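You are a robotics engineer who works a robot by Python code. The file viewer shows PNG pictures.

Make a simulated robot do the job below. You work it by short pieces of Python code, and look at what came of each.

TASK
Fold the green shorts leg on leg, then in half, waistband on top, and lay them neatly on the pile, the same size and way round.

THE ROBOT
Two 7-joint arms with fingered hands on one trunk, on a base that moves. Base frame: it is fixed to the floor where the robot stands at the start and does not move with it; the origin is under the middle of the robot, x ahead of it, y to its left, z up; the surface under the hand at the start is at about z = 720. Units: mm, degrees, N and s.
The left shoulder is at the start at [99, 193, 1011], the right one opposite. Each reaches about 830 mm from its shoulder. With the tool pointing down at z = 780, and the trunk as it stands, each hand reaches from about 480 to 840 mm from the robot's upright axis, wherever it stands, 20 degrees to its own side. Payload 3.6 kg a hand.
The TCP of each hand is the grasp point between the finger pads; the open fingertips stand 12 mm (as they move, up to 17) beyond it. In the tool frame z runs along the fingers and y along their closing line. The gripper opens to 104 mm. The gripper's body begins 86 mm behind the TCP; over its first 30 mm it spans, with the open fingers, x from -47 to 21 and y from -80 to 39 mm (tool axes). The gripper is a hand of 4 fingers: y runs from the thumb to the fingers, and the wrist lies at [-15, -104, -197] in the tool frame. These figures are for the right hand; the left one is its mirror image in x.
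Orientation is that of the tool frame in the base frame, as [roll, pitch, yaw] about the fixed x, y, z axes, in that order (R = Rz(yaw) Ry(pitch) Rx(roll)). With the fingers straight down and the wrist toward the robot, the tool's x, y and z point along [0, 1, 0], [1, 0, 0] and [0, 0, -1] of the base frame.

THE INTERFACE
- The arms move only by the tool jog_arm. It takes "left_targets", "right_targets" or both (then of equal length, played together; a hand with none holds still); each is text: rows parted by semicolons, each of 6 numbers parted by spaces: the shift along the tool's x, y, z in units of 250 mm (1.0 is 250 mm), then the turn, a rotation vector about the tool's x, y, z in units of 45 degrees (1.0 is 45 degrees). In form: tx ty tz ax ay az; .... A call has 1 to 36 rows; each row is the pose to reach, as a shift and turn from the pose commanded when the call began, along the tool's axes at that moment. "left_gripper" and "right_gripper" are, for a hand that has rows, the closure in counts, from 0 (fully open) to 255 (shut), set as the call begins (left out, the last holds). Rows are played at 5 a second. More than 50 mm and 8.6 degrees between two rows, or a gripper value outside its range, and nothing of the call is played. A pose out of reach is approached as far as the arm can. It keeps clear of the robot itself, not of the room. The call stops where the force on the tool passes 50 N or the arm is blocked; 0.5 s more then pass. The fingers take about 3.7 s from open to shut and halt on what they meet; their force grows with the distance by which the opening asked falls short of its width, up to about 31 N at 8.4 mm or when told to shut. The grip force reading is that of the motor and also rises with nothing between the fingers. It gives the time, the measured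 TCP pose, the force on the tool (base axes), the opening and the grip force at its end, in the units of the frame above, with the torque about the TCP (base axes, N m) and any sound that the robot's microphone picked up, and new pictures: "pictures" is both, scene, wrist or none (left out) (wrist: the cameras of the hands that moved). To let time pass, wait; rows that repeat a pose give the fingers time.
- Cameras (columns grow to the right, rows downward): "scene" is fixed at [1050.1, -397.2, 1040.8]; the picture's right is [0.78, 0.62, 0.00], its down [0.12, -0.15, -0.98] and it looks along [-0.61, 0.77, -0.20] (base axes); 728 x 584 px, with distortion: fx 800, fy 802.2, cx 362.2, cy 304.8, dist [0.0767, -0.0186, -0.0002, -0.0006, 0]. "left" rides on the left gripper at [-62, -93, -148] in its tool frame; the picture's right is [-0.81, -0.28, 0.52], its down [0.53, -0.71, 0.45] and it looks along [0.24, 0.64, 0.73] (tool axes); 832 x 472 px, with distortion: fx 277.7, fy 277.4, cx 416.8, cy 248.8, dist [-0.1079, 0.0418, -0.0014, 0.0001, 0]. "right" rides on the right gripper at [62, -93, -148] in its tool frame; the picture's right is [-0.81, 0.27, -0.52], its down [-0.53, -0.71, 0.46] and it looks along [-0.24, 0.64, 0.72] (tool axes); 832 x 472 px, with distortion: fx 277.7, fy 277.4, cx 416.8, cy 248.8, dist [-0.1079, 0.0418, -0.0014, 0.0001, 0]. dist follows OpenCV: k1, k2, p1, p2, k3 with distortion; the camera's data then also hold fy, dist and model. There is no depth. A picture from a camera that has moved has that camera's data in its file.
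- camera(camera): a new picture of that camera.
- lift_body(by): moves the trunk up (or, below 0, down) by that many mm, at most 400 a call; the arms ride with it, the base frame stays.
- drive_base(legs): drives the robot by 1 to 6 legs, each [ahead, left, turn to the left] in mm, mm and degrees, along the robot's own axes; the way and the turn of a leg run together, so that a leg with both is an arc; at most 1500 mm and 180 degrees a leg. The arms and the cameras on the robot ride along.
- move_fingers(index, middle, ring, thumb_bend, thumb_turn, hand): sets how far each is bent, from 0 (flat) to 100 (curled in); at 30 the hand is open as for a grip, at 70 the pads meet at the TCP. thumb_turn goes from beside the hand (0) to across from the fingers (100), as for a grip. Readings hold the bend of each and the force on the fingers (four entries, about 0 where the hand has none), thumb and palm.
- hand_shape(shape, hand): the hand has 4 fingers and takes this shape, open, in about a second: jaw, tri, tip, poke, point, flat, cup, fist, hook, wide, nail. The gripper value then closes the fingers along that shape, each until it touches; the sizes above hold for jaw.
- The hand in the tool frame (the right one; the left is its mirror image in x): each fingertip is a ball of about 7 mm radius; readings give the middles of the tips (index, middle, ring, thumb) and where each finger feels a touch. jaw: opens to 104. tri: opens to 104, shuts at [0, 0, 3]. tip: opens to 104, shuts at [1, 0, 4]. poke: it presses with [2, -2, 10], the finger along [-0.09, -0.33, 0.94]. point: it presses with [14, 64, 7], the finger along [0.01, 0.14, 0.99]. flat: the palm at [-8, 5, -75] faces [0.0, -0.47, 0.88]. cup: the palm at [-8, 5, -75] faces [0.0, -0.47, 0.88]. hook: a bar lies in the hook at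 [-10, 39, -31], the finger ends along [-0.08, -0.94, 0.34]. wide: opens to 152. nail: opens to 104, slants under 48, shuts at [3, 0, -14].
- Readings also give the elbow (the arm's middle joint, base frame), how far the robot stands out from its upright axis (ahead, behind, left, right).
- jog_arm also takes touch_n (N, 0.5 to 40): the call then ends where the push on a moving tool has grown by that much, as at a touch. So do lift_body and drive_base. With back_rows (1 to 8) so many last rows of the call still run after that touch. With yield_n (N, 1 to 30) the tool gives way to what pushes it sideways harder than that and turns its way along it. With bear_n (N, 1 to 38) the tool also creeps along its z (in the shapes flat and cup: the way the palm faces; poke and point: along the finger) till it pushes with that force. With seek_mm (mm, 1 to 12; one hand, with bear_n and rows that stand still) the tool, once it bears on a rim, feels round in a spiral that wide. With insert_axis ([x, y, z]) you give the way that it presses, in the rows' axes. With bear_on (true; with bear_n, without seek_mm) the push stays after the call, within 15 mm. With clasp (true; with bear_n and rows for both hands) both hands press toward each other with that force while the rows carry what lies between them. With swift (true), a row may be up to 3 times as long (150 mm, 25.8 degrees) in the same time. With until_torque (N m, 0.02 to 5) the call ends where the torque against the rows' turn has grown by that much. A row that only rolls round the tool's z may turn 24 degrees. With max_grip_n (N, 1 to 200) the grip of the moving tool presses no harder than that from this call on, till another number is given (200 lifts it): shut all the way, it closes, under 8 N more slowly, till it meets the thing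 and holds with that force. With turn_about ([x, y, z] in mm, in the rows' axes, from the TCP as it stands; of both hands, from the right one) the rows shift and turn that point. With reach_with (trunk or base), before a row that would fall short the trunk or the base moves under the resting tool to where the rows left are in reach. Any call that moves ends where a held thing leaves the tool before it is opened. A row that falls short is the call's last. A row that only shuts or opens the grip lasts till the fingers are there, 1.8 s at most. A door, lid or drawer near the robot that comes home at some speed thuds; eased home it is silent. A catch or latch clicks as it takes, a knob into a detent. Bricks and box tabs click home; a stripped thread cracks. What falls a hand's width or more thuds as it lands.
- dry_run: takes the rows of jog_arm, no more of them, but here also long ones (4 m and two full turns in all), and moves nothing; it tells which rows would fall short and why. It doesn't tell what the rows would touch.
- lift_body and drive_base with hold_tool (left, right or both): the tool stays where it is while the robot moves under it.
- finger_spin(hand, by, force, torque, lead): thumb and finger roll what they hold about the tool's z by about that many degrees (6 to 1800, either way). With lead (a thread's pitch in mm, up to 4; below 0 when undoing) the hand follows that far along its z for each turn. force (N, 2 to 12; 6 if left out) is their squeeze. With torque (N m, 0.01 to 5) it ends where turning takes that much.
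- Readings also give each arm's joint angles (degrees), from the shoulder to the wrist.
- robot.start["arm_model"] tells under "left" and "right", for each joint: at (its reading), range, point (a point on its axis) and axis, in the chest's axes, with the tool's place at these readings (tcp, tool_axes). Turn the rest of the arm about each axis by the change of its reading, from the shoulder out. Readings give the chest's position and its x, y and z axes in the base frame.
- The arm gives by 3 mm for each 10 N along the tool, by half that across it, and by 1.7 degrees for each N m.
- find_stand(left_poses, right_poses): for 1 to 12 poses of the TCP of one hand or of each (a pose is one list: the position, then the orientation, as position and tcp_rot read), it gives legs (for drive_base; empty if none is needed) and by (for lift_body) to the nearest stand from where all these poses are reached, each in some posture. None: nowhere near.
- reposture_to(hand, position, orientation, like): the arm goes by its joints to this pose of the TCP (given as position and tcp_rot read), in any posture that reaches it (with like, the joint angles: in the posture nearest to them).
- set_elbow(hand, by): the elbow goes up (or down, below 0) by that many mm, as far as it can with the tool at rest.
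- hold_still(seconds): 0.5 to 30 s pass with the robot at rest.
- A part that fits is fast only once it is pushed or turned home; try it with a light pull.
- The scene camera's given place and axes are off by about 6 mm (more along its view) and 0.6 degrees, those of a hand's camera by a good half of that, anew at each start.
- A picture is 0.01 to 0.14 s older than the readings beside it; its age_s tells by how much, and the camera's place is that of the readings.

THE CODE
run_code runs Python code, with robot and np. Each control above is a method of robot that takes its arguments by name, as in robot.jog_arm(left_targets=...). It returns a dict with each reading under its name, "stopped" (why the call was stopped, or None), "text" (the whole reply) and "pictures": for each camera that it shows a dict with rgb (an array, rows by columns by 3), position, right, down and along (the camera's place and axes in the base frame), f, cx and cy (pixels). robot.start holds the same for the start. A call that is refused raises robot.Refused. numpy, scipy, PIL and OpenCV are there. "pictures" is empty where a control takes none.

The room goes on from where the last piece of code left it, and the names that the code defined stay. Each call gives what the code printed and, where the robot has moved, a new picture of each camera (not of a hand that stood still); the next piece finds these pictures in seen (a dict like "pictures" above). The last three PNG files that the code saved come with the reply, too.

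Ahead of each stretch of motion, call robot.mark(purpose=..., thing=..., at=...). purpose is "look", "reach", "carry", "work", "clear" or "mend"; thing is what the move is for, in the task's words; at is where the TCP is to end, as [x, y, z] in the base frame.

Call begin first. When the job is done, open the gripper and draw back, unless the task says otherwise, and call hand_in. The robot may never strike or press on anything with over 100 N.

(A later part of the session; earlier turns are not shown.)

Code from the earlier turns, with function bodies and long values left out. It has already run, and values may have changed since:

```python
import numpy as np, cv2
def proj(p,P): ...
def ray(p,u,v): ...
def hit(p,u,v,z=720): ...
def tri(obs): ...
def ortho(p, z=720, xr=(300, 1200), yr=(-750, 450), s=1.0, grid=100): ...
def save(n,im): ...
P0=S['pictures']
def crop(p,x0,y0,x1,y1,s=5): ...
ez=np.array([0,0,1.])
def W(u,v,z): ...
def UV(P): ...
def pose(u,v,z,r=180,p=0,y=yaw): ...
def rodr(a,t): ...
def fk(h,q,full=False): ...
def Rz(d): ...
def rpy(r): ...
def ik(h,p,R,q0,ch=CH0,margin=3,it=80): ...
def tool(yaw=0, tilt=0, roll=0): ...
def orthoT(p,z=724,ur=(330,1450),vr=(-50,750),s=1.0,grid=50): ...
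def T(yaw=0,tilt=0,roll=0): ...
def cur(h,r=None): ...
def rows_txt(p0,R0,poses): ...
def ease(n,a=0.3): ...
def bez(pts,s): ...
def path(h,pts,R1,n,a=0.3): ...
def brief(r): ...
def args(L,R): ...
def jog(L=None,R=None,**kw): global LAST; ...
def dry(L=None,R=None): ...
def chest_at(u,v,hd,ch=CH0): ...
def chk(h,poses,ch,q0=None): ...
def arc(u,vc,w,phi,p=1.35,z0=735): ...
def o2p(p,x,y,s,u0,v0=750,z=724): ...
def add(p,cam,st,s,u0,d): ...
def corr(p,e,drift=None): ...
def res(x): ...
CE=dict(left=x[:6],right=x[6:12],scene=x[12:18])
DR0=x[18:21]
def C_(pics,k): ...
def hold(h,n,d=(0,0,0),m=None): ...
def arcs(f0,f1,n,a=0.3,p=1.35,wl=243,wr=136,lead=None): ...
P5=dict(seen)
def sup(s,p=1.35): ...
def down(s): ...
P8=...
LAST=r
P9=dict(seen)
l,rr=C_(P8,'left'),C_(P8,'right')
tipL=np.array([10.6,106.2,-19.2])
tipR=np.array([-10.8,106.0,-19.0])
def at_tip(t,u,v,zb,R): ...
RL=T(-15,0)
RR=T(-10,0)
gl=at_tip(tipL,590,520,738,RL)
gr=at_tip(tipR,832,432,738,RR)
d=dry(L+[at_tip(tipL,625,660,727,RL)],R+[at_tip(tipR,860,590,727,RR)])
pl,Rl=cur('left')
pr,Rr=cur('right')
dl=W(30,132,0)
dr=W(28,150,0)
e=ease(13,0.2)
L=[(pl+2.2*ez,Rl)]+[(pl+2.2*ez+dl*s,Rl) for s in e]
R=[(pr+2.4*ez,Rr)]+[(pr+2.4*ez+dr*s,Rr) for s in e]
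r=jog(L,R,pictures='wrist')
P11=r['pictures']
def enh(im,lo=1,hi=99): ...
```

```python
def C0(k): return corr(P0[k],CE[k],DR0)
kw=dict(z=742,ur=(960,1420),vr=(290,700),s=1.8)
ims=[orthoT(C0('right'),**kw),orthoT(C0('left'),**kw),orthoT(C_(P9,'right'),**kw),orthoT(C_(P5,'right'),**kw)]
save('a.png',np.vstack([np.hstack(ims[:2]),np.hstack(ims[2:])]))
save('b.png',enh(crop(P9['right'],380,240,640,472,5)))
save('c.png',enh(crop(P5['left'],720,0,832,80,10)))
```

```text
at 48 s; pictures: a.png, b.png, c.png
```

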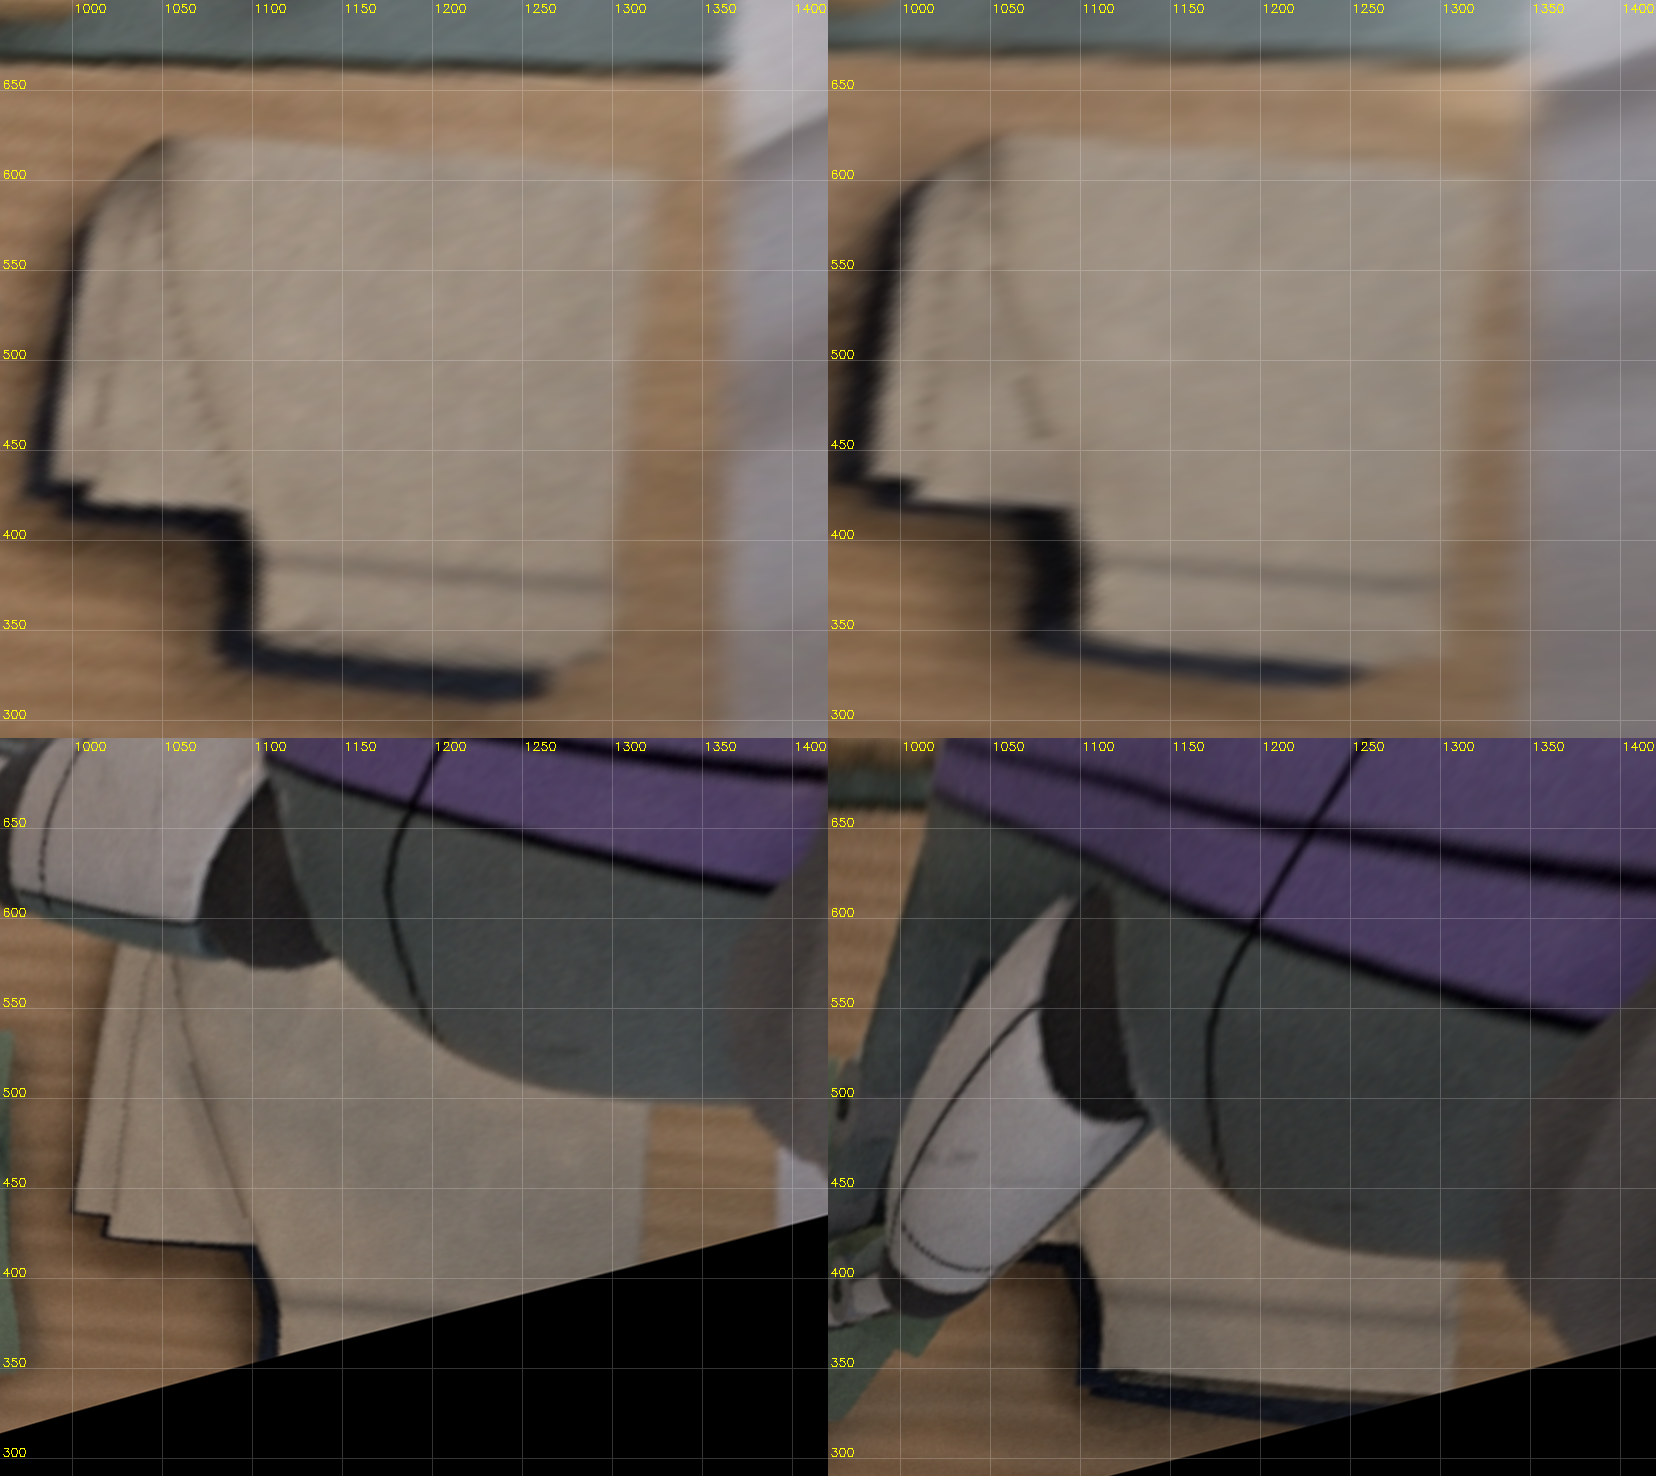

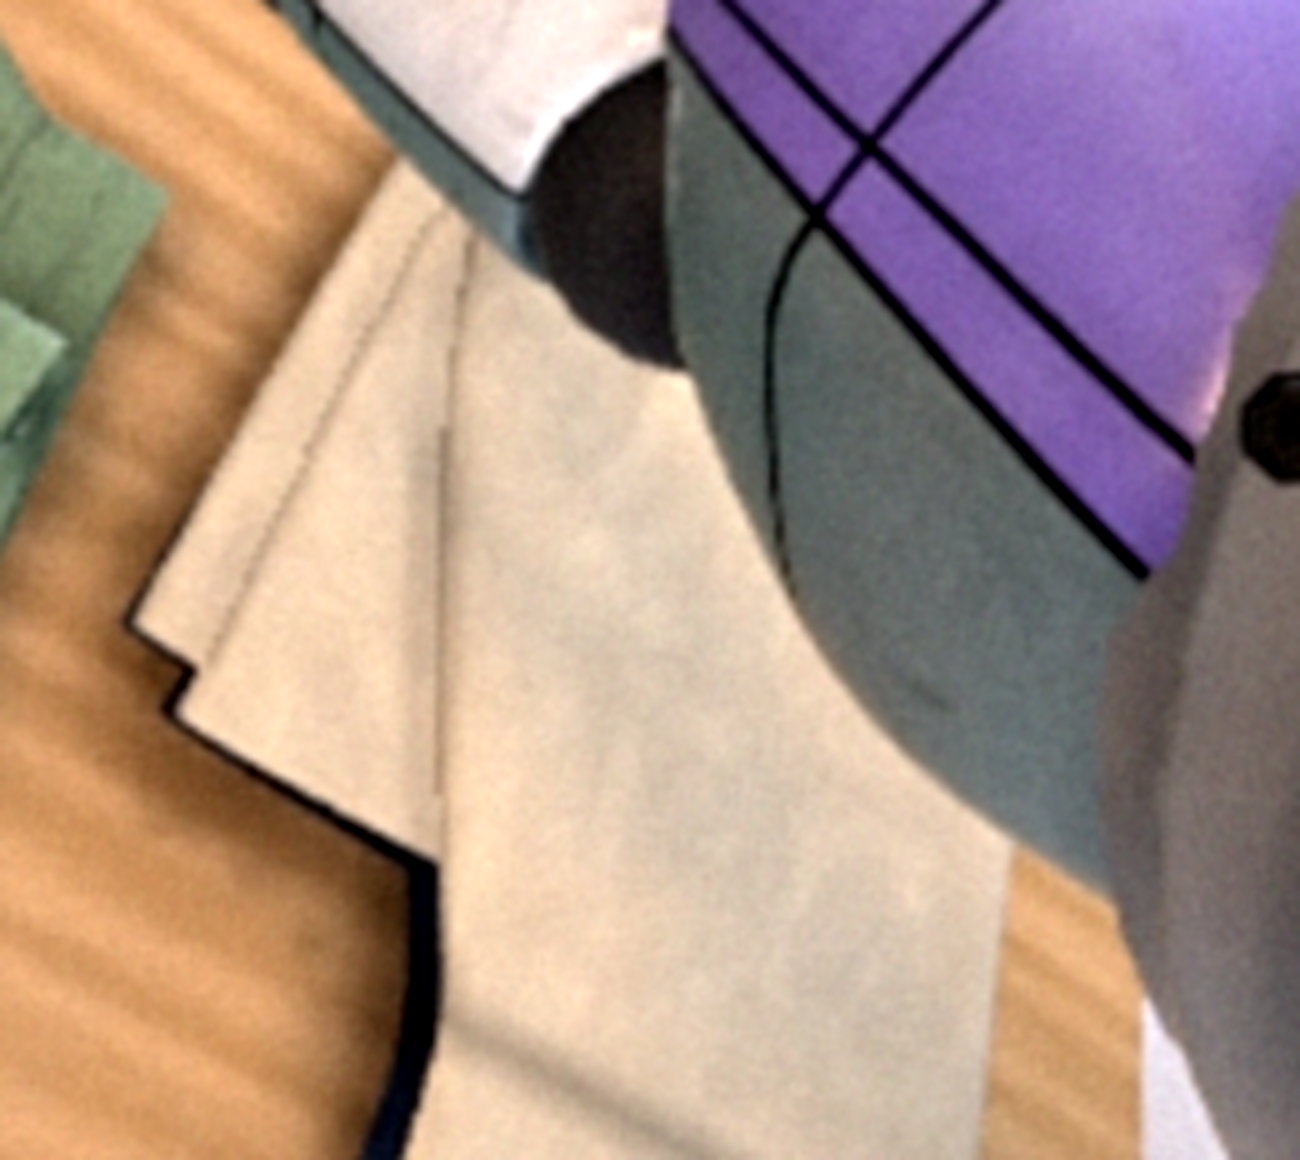

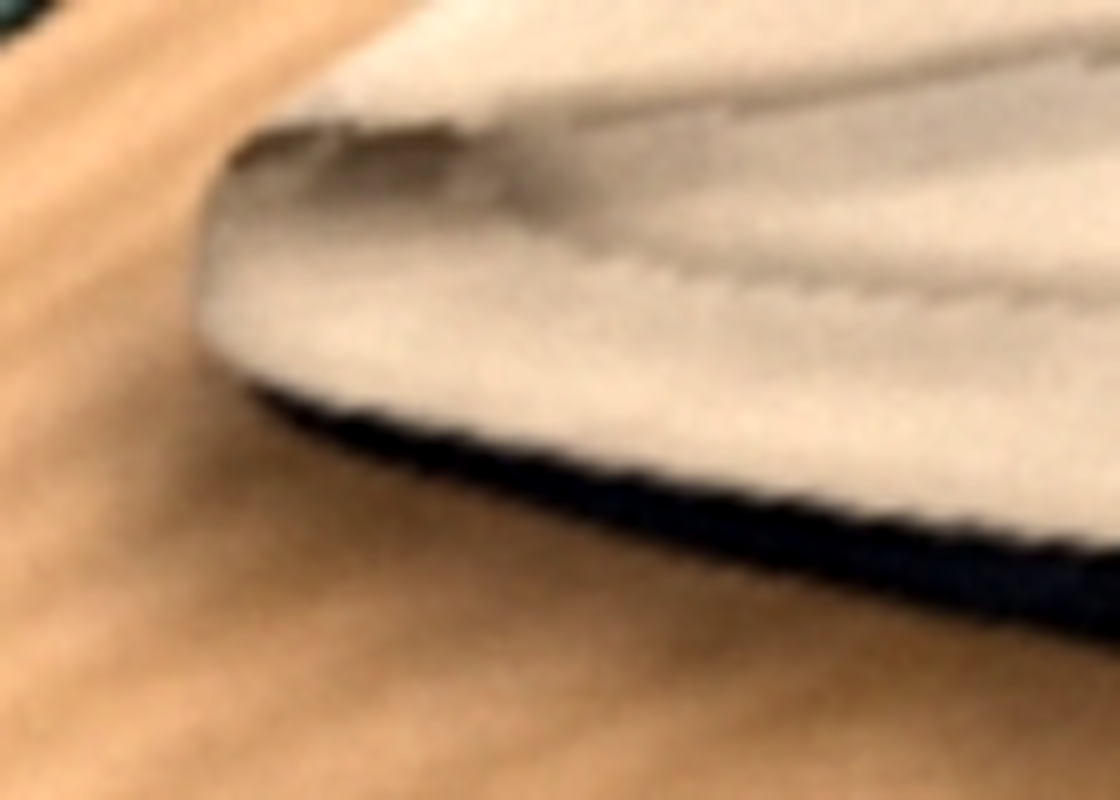

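```python
RL=T(-75,0);RR=T(-5,0)
gl=at_tip(tipL,560,470,835,RL);gr=at_tip(tipR,935,505,835,RR)
pl,_=cur('left');pr,_=cur('right')
L=path('left',[pl+ez*90,gl[0]],RL,11);R=path('right',[pr+ez*90,gr[0]],RR,11)
d=dry(L,R)
if 'every row' in d['text']:
    robot.mark(purpose='reach',thing='green shorts',at=[float(x) for x in gl[0]-112*ez])
    r=jog(L,R,pictures='wrist');P12=r['pictures']
    save('a.png',orthoT(C_(P12,'left'),z=724,ur=(330,1150),vr=(200,750),s=1.5));save('b.png',orthoT(C_(P12,'right'),z=724,ur=(450,1400),vr=(200,750),s=1.5))
```

```text
every row is in reach
left fingertips at the last pose, as now bent (base frame): [[615.0, 360.0, 847.0], [622.0, 384.0, 842.0], [611.0, 405.0, 846.0], [578.0, 328.0, 869.0]]
right fingertips at the last pose, as now bent (base frame): [[974.0, 359.0, 848.0], [999.0, 363.0, 843.0], [1018.0, 350.0, 847.0], [938.0, 327.0, 870.0]]
t 50.8 stopped None {"left joints allow a turn about the tool's z of": [100.0, -230.0], "right joints allow a turn about the tool's z of": [300.0, -50.0]}
left uvz [459.7 433.1 821.8] rot [-180.0, 0.1, 96.6] F [0.2, 0.2, -0.3] gap 95.9 grip 0.0 ff [0.1, 0.1, 0.0, 0.0, 0.0, 0.0]
   q [97.0, 52.4, -37.7, 74.4, 97.2, -92.5, -59.0] elbow [336. 146. 932.] tips [[-12.2, 96.5, -24.5], [11.4, 106.5, -19.1], [32.4, 98.3, -24.0], [-40.4, 55.4, -46.8]]
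right uvz [914.9 400.4 822.9] rot [179.9, -0.3, 166.5] F [0.0, -0.2, 0.3] gap 0.0 grip 0.0 ff [0.0, 0.0, 0.1, 0.1, 0.0, 0.0]
   q [133.1, 51.0, -96.0, 121.9, -124.1, 78.5, -99.7] elbow [1183.  171. 1035.] tips [[11.9, 96.7, -24.9], [-11.2, 106.2, -20.6], [-33.4, 97.4, -23.9], [39.8, 57.2, -47.2]]
base uv [ 765.6 -144.9] 81.3 chest [ 764.3  -61.5 1027. ] out [660.0, 290.0, 520.0, 480.0]
at 51 s; pictures: scene, right, left, a.png, b.png
```

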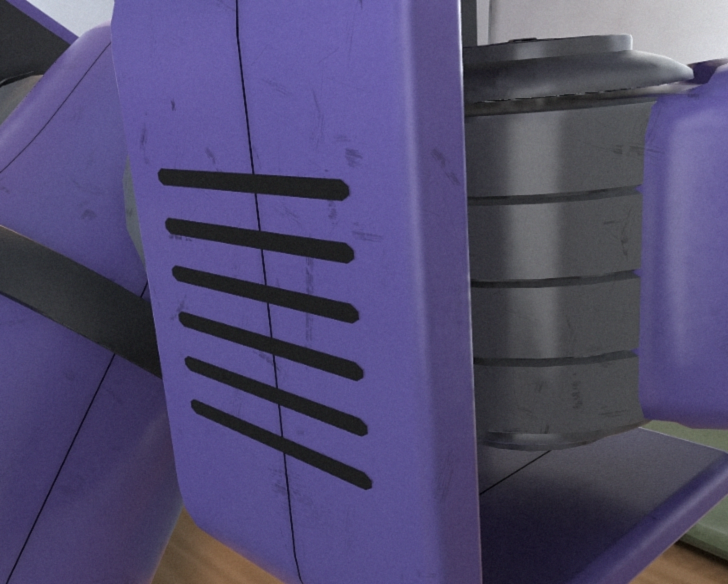

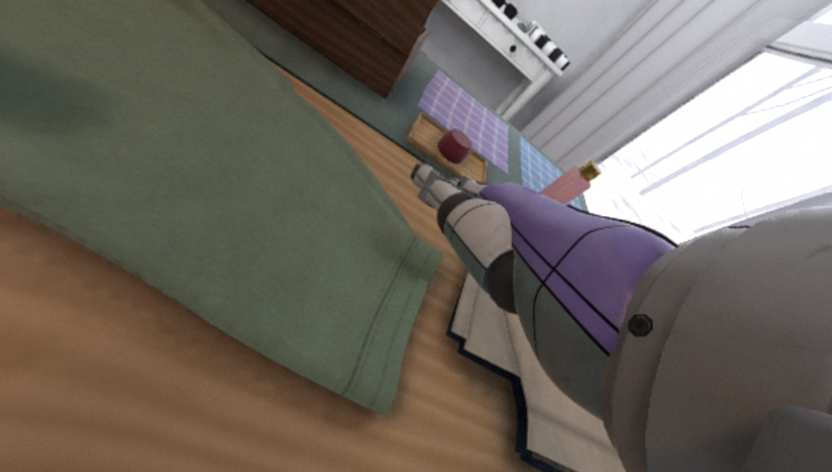

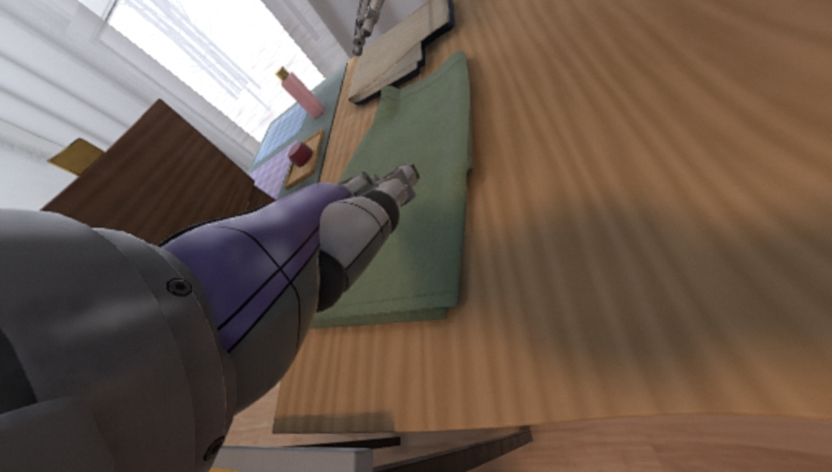

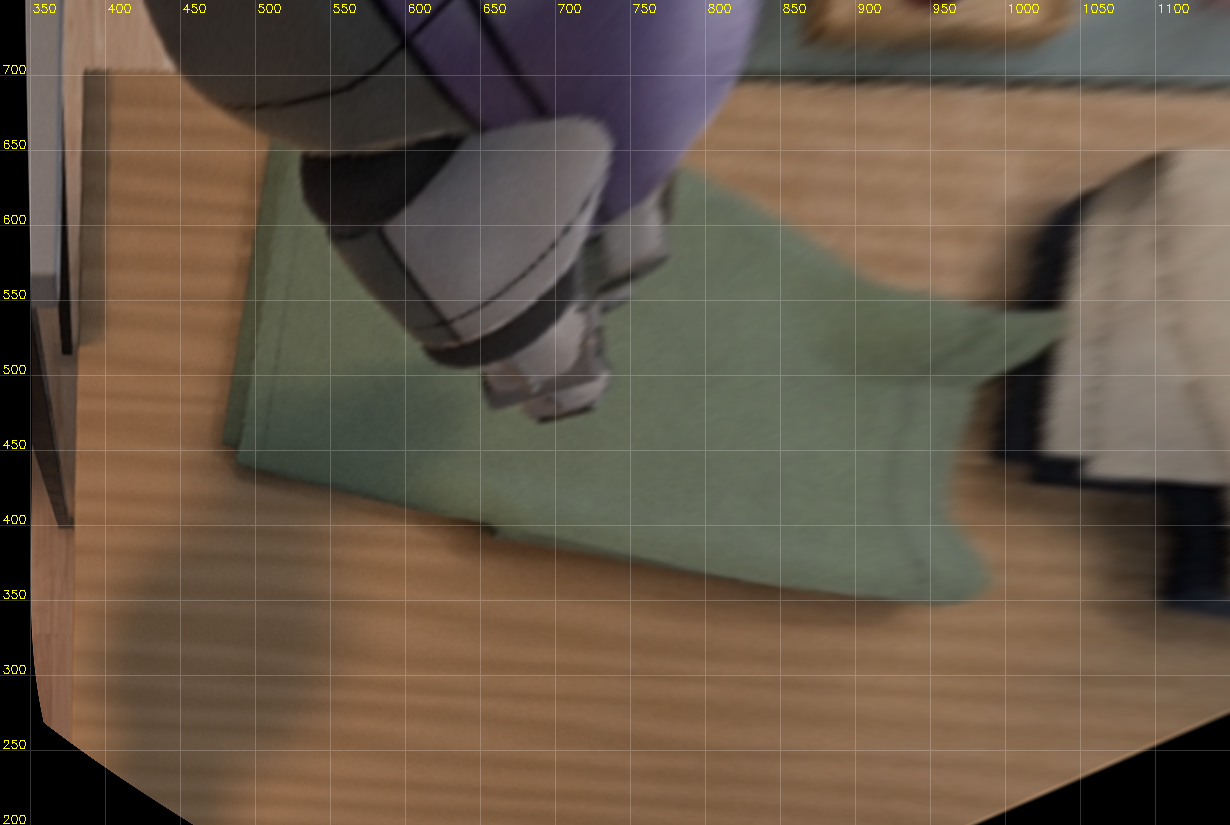

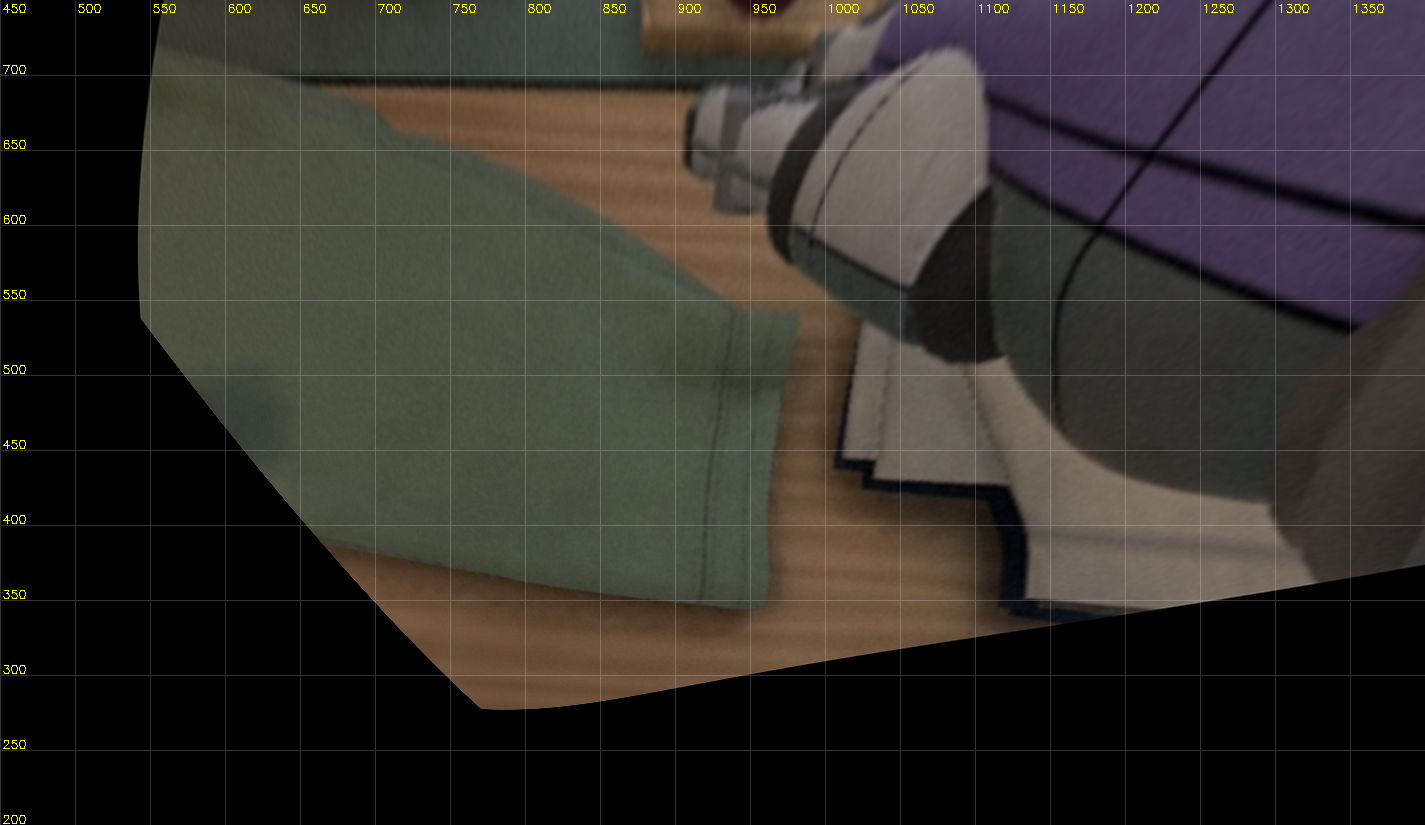

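```python
def piece(c,th):
    a=np.radians(th);es=np.array([np.cos(a),np.sin(a)]);et=np.array([-np.sin(a),np.cos(a)])
    return lambda s,t: np.array(c)+s*es+t*et
p0=piece((664,386),-8);p1=piece((762,295),50)
def pmid(f):
    th=-8+58*f;m=p0(52,157)*(1-f)+p1(52,157)*f+np.array([-8,-10])*np.sin(np.pi*f)
    return piece(m-piece((0,0),th)(52,157),th)
for f in np.linspace(0,1,6): q=pmid(f);print([q(*st).round() for st in ((292,0),(303,200),(-188,315),(-188,35))])
def dragpose(f,zb):
    q=pmid(f)
    return at_tip(tipL,*q(-140,85),zb,T(-82+17*f,0)),at_tip(tipR,*q(225,135),zb,T(-5+40*f,0))
a0,b0=dragpose(0,734)
L=path('left',[a0[0]+ez*40,a0[0]],a0[1],6);R=path('right',[b0[0]+ez*40,b0[0]],b0[1],6)
DL=[dragpose(f,720.8)[0] for f in ease(22,0.25)];DRr=[dragpose(f,720.8)[1] for f in ease(22,0.25)]
d=dry(L+DL,R+DRr)
chA=chest_at(765.6,-144.9,81.3)
chk('left',[a0]+DL[4::5]+DL[-1:],chA);chk('right',[b0]+DRr[4::5]+DRr[-1:],chA)
```

```text
[array([953., 345.]), array([992., 542.]), array([522., 724.]), array([483., 447.])]
[array([970., 367.]), array([968., 567.]), array([471., 651.]), array([488., 372.])]
[array([978., 397.]), array([936., 593.]), array([432., 575.]), array([505., 305.])]
[array([977., 434.]), array([897., 617.]), array([407., 498.]), array([533., 249.])]
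[array([968., 476.]), array([853., 639.]), array([397., 424.]), array([571., 205.])]
[array([950., 519.]), array([804., 656.]), array([400., 353.]), array([614., 173.])]
every row is in reach
left fingertips at the last pose, as now bent (base frame): [[632.0, 126.0, 734.0], [635.0, 151.0, 728.0], [621.0, 170.0, 733.0], [601.0, 88.0, 756.0]]
right fingertips at the last pose, as now bent (base frame): [[859.0, 412.0, 733.0], [876.0, 430.0, 728.0], [899.0, 433.0, 732.0], [852.0, 364.0, 755.0]]
left [434. 464. 722.] err 0.2 [ 98.  42. -42.  47.  93. -92. -85.] [379. 179. 913.]
left [431. 415. 709.] err 0.0 [ 85.  53. -38.  68.  98. -86. -76.] [336. 122. 893.]
left [441. 316. 709.] err 0.0 [ 61.  74. -30.  99. 107. -69. -65.] [278.  20. 928.]
left [474. 237. 709.] err 0.2 [ 42.  97. -31. 121. 118. -39. -61.] [ 262.  -20. 1035.]
left [511. 192. 709.] err 0.1 [ 36. 107. -35. 135. 111. -22. -49.] [ 270.  -18. 1084.]
left [515. 188. 709.] err 0.0 [ 35. 107. -34. 136. 109. -20. -47.] [ 271.  -17. 1088.]
right [886. 384. 722.] err 0.0 [ 123.   45. -103.  121. -139.   76.  -88.] [1160.  192.  985.]
right [889. 388. 709.] err 0.0 [ 122.   46. -104.  120. -141.   70.  -94.] [1166.  186.  981.]
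right [886. 406. 709.] err 0.1 [ 123.   48. -105.  115. -137.   58. -108.] [1171.  182.  987.]
right [874. 434. 709.] err 0.0 [ 126.   45. -107.  106. -127.   46. -126.] [1160.  192.  995.]
right [857. 459. 709.] err 0.2 [ 127.   40. -109.   97. -115.   38. -144.] [1140.  208. 1001.]
right [855. 461. 709.] err 0.1 [ 127.   40. -109.   96. -113.   38. -145.] [1138.  210. 1001.]
at 51 s; pictures: scene
```

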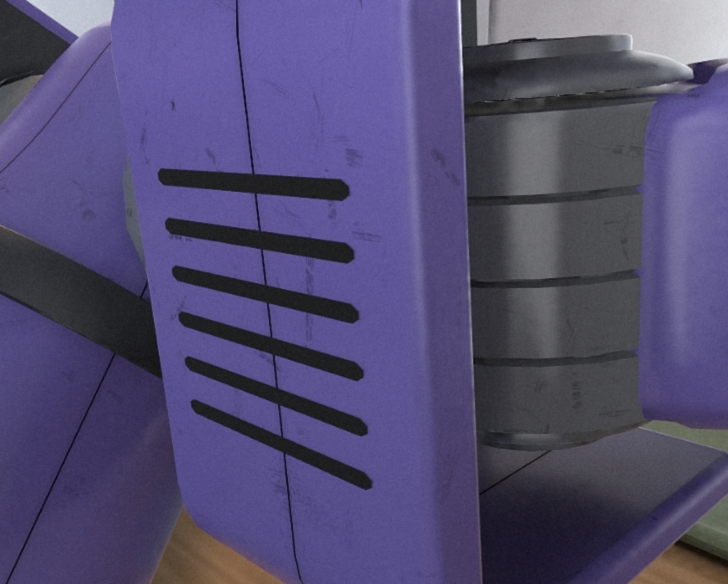

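```python
a1,b1=dragpose(0,720.8)
L2=L+[(a0[0]+(a1[0]-a0[0])*s,a0[1]) for s in (0.4,0.75,1)];R2=R+[(b0[0]+(b1[0]-b0[0])*s,b0[1]) for s in (0.4,0.75,1)]
robot.mark(purpose='reach',thing='green shorts',at=[float(x) for x in a1[0]])
r=jog(L2,R2)
for h in ('left','right'):
    p,R_=cur(h);print(h,[UV(p+R_@np.array(t)).round(1) for t in LAST[h+'_fingertips']])
```

```text
t 53.2 stopped None {"left joints allow a turn about the tool's z of": [10.0, -220.0], "right joints allow a turn about the tool's z of": [290.0, -50.0]}
left uvz [433.1 463.9 709.8] rot [179.7, -0.3, 89.6] F [-0.8, -0.4, 1.3] gap 95.9 grip 0.1 ff [0.1, 0.0, 0.1, 0.0, 0.1, 0.1]
   q [96.4, 41.7, -40.5, 46.5, 92.1, -90.8, -86.6] elbow [380. 178. 909.] tips [[-12.2, 96.5, -24.5], [11.3, 106.6, -20.1], [32.4, 98.3, -24.0], [-40.4, 55.4, -46.8]]
right uvz [886.2 383.3 708.7] rot [179.6, 0.2, 166.9] F [0.0, -0.6, 1.8] gap 0.0 grip 0.0 ff [0.0, 0.0, 0.1, 0.0, 0.0, 0.0]
   q [120.2, 44.9, -103.9, 120.8, -142.7, 75.1, -87.7] elbow [1158.  191.  979.] tips [[11.9, 96.7, -24.9], [-10.8, 106.7, -20.9], [-33.4, 97.4, -23.9], [39.8, 57.2, -47.2]]
base uv [ 765.5 -144.9] 81.3 chest [ 764.2  -61.8 1027.2] out [660.0, 290.0, 520.0, 460.0]
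left [array([530.2, 465.1, 734.7]), array([537. , 489.8, 730.5]), array([525.8, 509.6, 734.5]), array([493.3, 431.4, 756.7])]
right [array([882.2, 480.5, 734.2]), array([905.6, 488.6, 730.4]), array([927.4, 477.4, 733.4]), array([851. , 443.2, 756.2])]
at 53 s; pictures: scene, right, left
```

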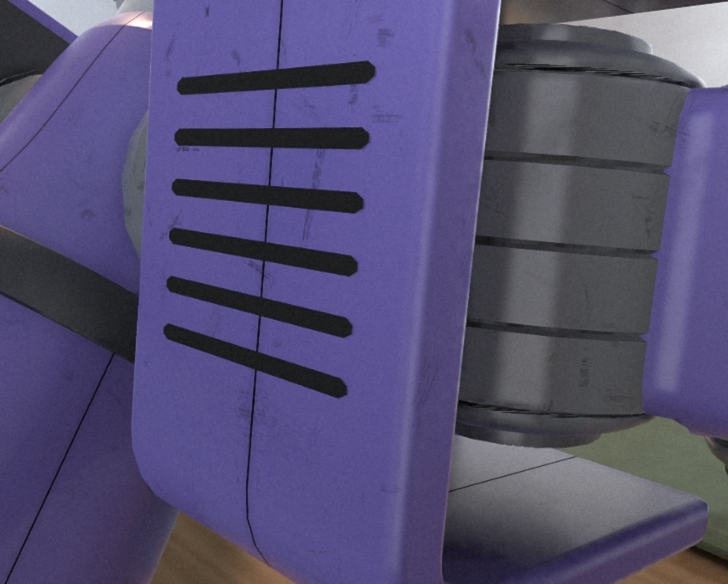

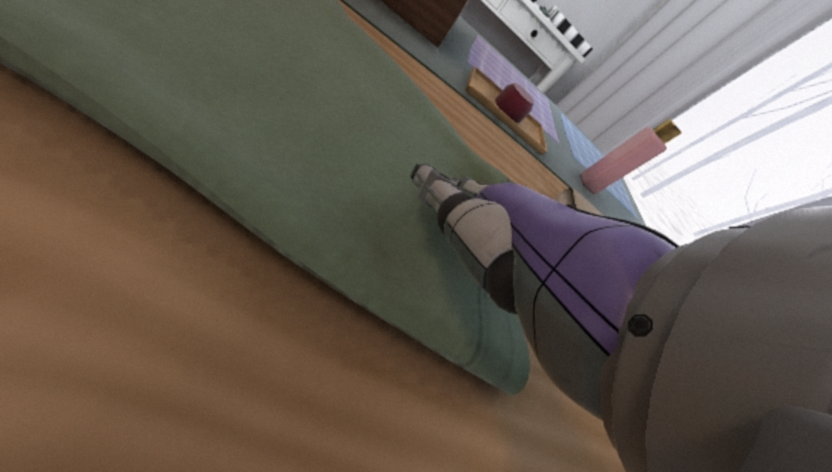

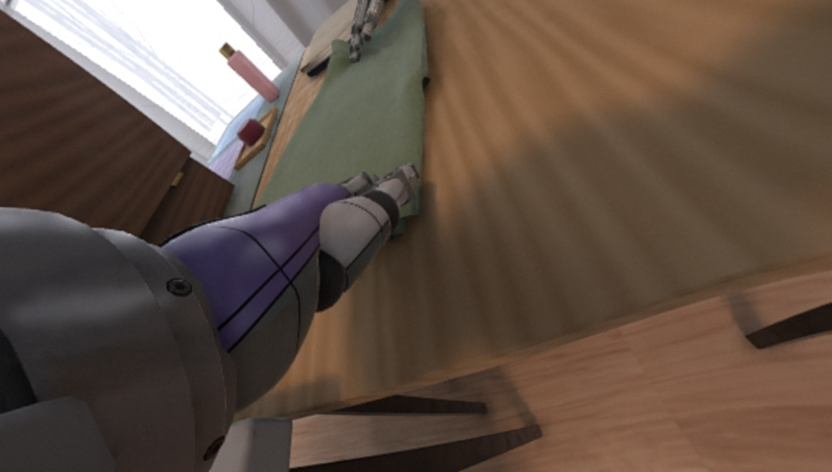

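```python
fs=0.35*ease(9,0.3)
robot.mark(purpose='work',thing='green shorts, slide round for the second fold',at=[float(x) for x in dragpose(1,720.8)[0][0]])
r=jog([dragpose(f,720.8)[0] for f in fs],[dragpose(f,721)[1] for f in fs],pictures='wrist');P13=r['pictures']
def outline(im,q,ur,vr,s,col=(255,0,0)):
    pts=[q(*st) for st in ((0,0),(292,0),(303,200),(258,200),(150,255),(0,288),(-20,300),(-188,315),(-188,35))]
    cv2.polylines(im,[np.array([[(a-ur[0])*s,(vr[1]-b)*s] for a,b in pts]).round().astype(np.int32)],True,col,1);return im
kw=dict(ur=(330,1150),vr=(0,750),s=1.0)
save('a.png',np.hstack([outline(orthoT(C_(P13,h),z=724,**kw),pmid(0.35),**kw) for h in ('left','right')]))
```

```text
t 55.5 stopped None {"left joints allow a turn about the tool's z of": [130.0, -200.0], "right joints allow a turn about the tool's z of": [310.0, -40.0]}
left uvz [436.5 344.5 710.5] rot [179.7, 0.1, 95.5] F [-0.1, 1.6, 2.9] gap 95.9 grip 0.0 ff [0.1, 0.0, 0.1, 0.1, 0.0, 0.1]
   q [68.5, 67.5, -33.1, 91.1, 105.0, -74.4, -67.2] elbow [290.  48. 913.] tips [[-12.2, 96.5, -24.5], [10.8, 106.2, -18.3], [32.4, 98.3, -24.0], [-40.4, 55.4, -46.8]]
right uvz [888.1 400.3 709.9] rot [179.7, -0.1, -179.6] F [1.0, -1.1, 2.6] gap 0.0 grip 0.0 ff [0.0, 0.1, 0.1, 0.1, 0.0, 0.1]
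   q [121.7, 48.0, -104.6, 116.9, -139.4, 61.3, -103.7] elbow [1171.  180.  986.] tips [[11.9, 96.7, -24.9], [-10.4, 106.5, -18.7], [-33.4, 97.4, -23.9], [39.8, 57.2, -47.2]]
base uv [ 765.6 -144.9] 81.3 chest [ 764.5  -61.9 1027.2] out [660.0, 290.0, 560.0, 470.0]
at 55 s; pictures: scene, right, left, a.png
```

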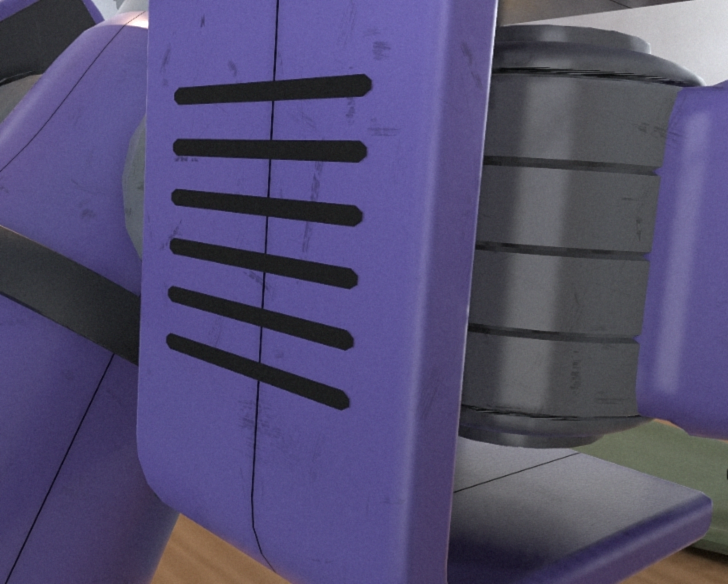

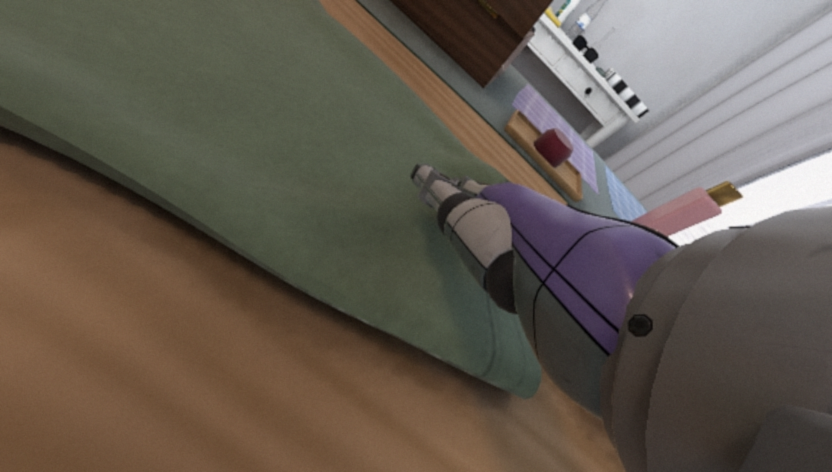

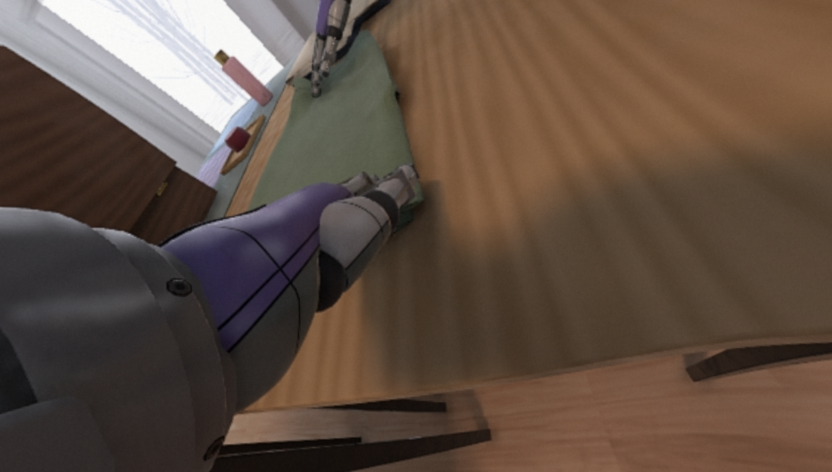

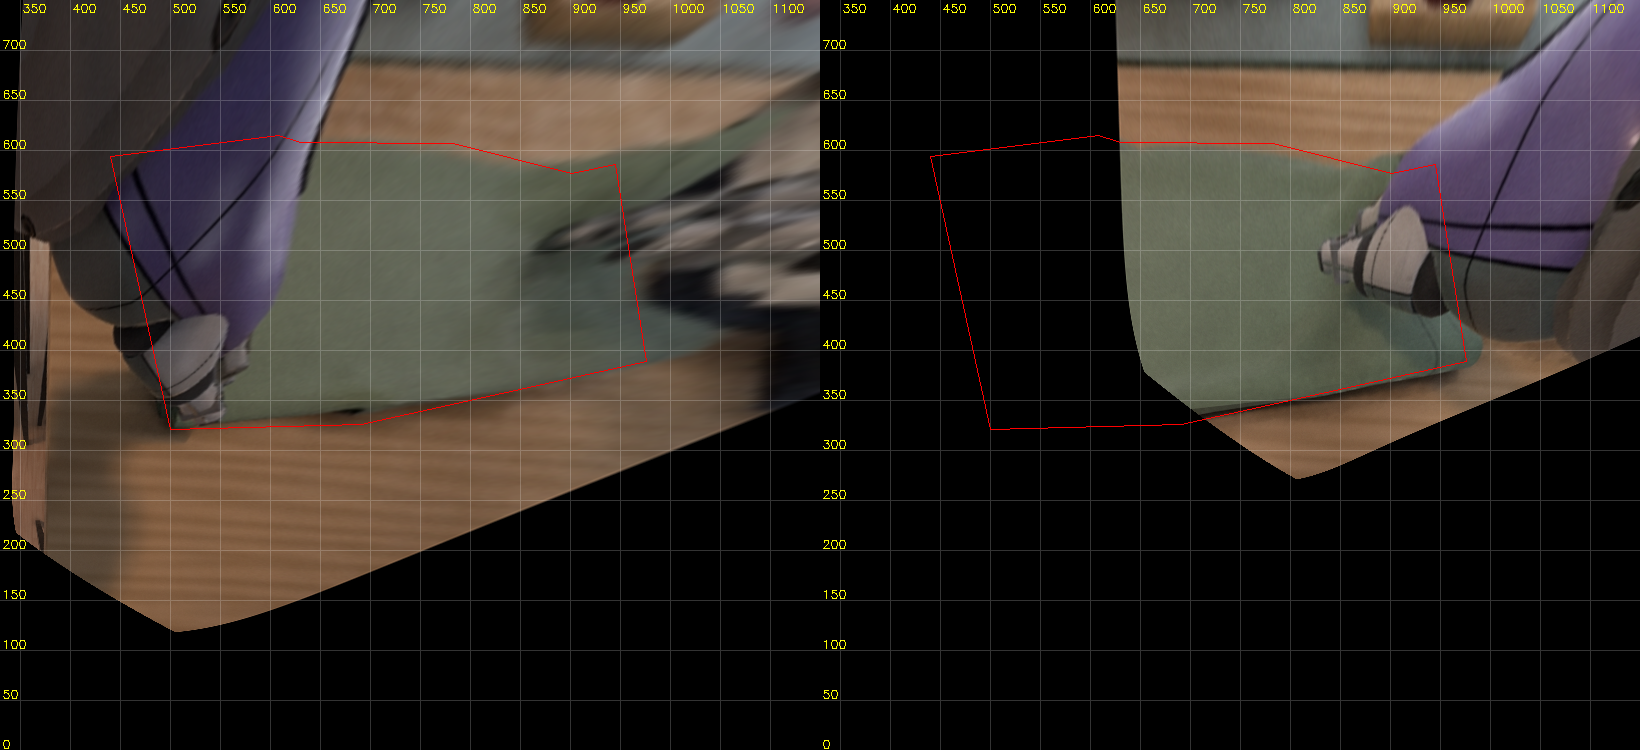

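```python
fs=0.35+0.65*ease(14,0.25)
L=[dragpose(f,722.5)[0] for f in fs];R=[dragpose(f,722.2)[1] for f in fs]
r=jog(L,R,pictures='wrist');P14=r['pictures']
save('a.png',np.hstack([outline(orthoT(C_(P14,h),z=724,**kw),pmid(1),**kw) for h in ('left','right')]))
```

```text
t 58.8 stopped None {"left joints allow a turn about the tool's z of": [200.0, 0.0], "right joints allow a turn about the tool's z of": [160.0, -10.0]}
left uvz [515.6 188.1 710.1] rot [179.7, -0.1, 106.8] F [-0.7, 1.9, 3.7] gap 95.9 grip 0.0 ff [0.1, 0.0, 0.1, 0.1, 0.0, 0.0]
   q [44.3, 103.4, -41.8, 136.4, 102.3, -23.9, -42.2] elbow [ 264.  -28. 1071.] tips [[-12.2, 96.5, -24.5], [10.8, 106.2, -18.3], [32.4, 98.3, -24.0], [-40.4, 55.4, -46.8]]
right uvz [855.3 461.7 710.1] rot [-179.9, -0.2, -153.5] F [0.8, -1.7, 3.3] gap 0.0 grip 0.1 ff [0.0, 0.1, 0.0, 0.0, 0.0, 0.0]
   q [126.1, 39.9, -108.3, 95.6, -113.1, 37.9, -146.4] elbow [1138.  209. 1001.] tips [[11.9, 96.7, -24.9], [-10.4, 106.5, -18.7], [-33.4, 97.4, -23.9], [39.8, 57.2, -47.2]]
base uv [ 765.5 -144.9] 81.3 chest [ 764.4  -62.  1027.4] out [720.0, 290.0, 570.0, 440.0]
at 59 s; pictures: scene, right, left, a.png
```

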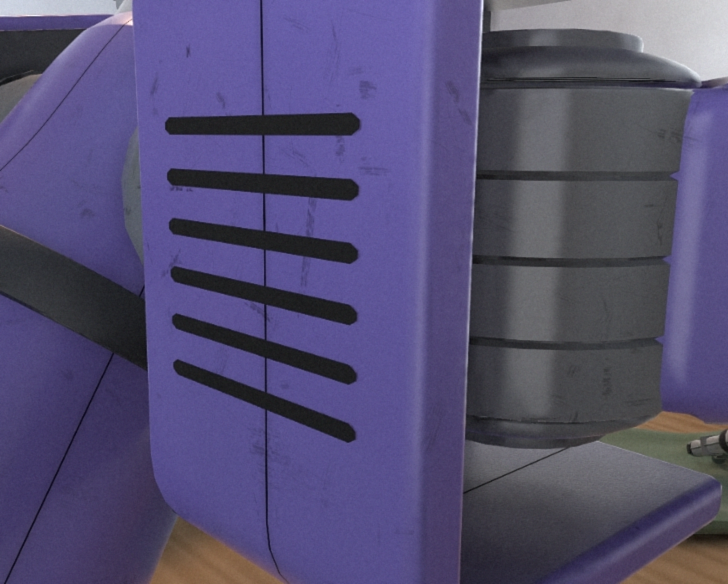

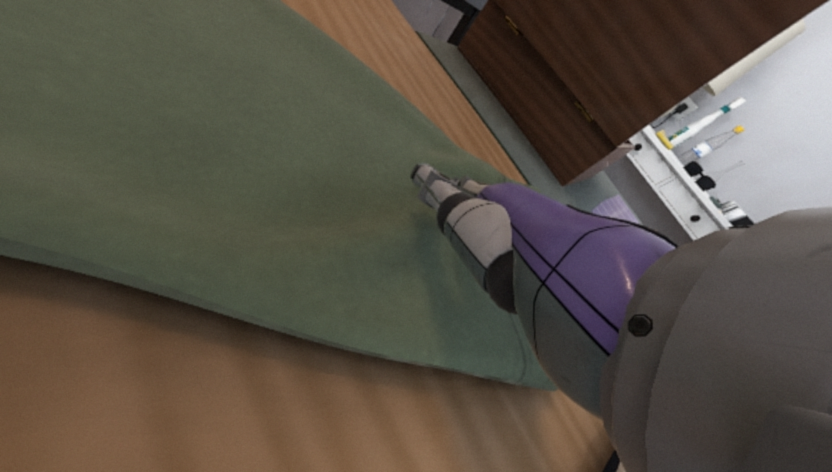

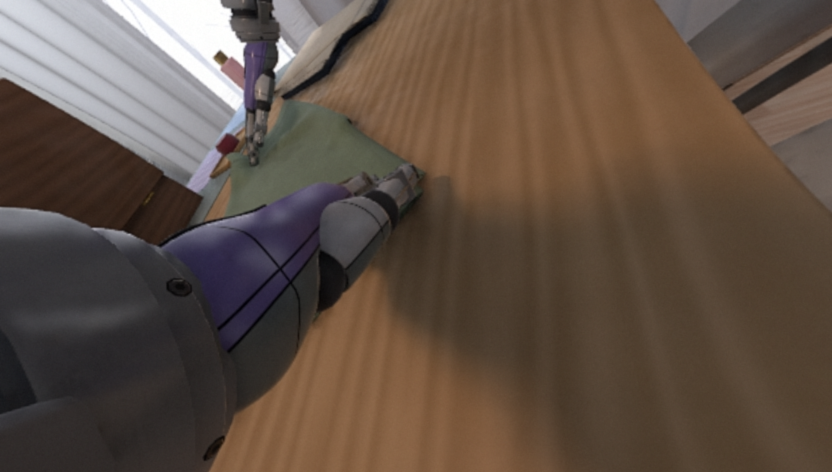

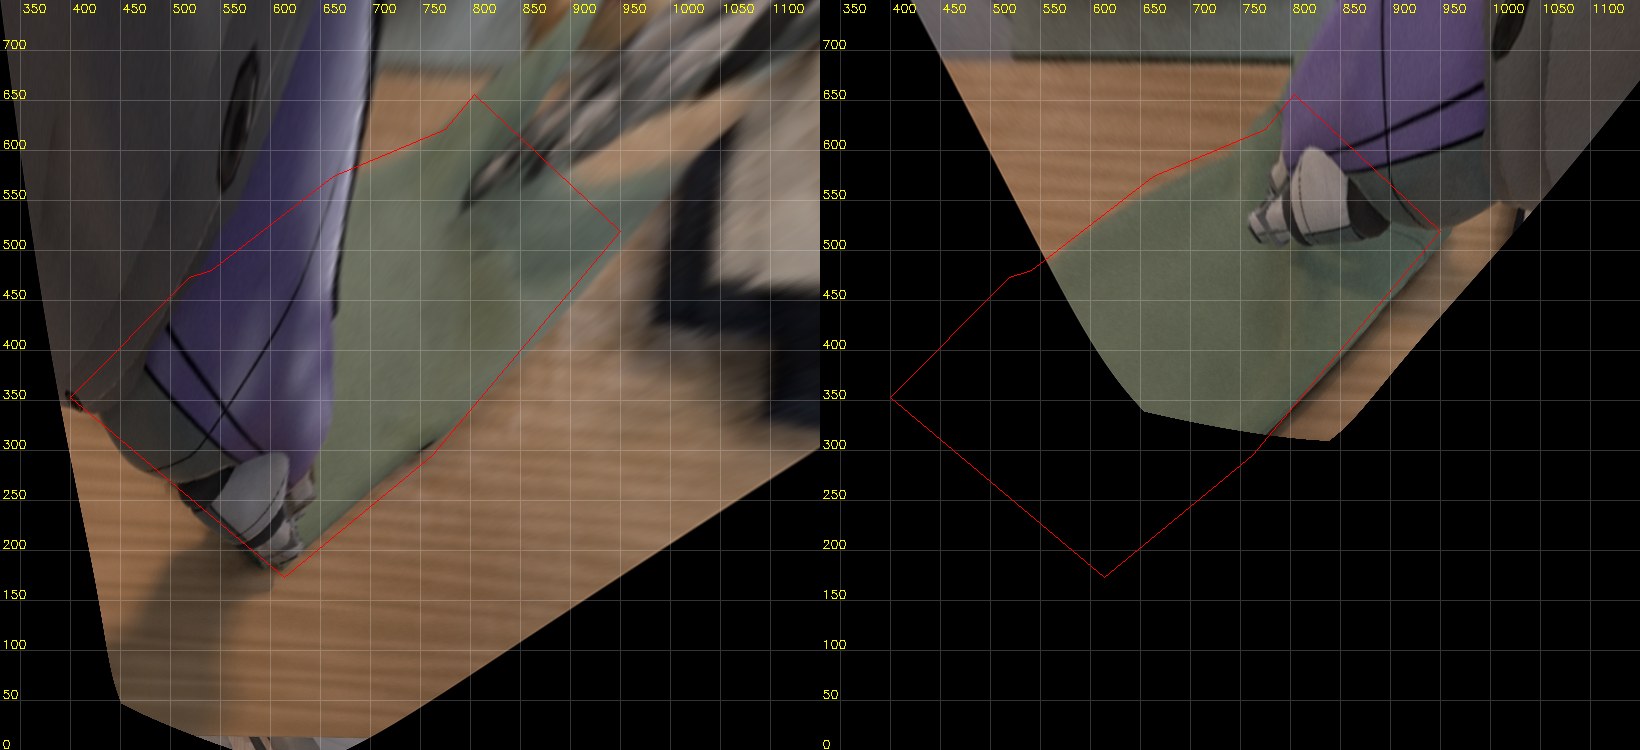

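```python
q=pmid(1)
pl,_=cur('left');pr,_=cur('right')
gl=W(*q(245,110),830);gr=W(1030,310,930)
L=path('left',[pl+ez*110,W(640,380,860),gl],T(-40),16)
R=path('right',[pr+ez*110,W(960,400,900),gr],T(50),13);R=R+[R[-1]]*3
d=dry(L,R)
chk('left',L[::4]+L[-1:],chA);chk('right',R[::4],chA)
if 'every row' in d['text']:
    robot.mark(purpose='reach',thing='green shorts, waistband',at=[float(x) for x in W(*q(250,110),736)])
    r=jog(L,R)
    r=robot.hand_shape(shape='jaw',hand='left');r=robot.hand_shape(shape='jaw',hand='right');LAST=r
    P15={h:robot.camera(camera=h)['pictures'][h] for h in ('left','right')}
    kw=dict(ur=(330,1050),vr=(80,750),s=1.6)
    save('a.png',outline(orthoT(C_(P15,'left'),z=724,**kw),q,**kw));save('b.png',outline(orthoT(C_(P15,'right'),z=724,**kw),q,**kw))
```

```text
right hand would fall short: row 8, 9, 10, 11, 12, 13, 14, 15, 16 (row 8: joint 7 at its end (1 is at the shoulder); short by 37.0 mm and 2.0 degrees; another posture of the arm reaches the last pose; with reach_with the robot looks for a place from which the rows are in reach)
left fingertips at the last pose, as now bent (base frame): [[989.0, 478.0, 844.0], [982.0, 501.0, 838.0], [961.0, 513.0, 843.0], [978.0, 431.0, 866.0]]
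right fingertips at the last pose, as now bent (base frame): [[990.0, 222.0, 954.0], [1000.0, 244.0, 948.0], [1023.0, 253.0, 953.0], [996.0, 174.0, 977.0]]
left [516. 188. 715.] err 0.3 [ 46. 105. -42. 137. 105. -24. -44.] [ 267.  -31. 1076.]
left [560. 251. 800.] err 0.1 [ 49.  78.  -9. 136.  91. -64. -12.] [269.  -1. 950.]
left [679. 397. 838.] err 0.0 [ 92.  37. -38. 111.  67. -88.   5.] [403. 182. 879.]
left [802. 523. 835.] err 0.0 [107.   9. -48.  71.  53. -79.   4.] [546. 253. 920.]
left [835. 553. 830.] err 0.2 [111.   1. -49.  55.  51. -74.   1.] [592. 260. 943.]
right [855. 462. 715.] err 0.2 [ 127.   40. -108.   96. -112.   39. -147.] [1139.  209. 1002.]
right [889. 440. 815.] err 0.0 [ 140.   49. -106.  104.  -94.   46. -162.] [1177.  174. 1051.]
right [981. 364. 904.] err 27.0 [ 126.   69.  -70.  119.  -90.   71. -169.] [1240.   91. 1018.]
right [1030.  310.  930.] err 64.1 [  75.   57.    2.  123.  -91.  106. -169.] [1221.   79.  894.]
at 59 s; pictures: scene
```

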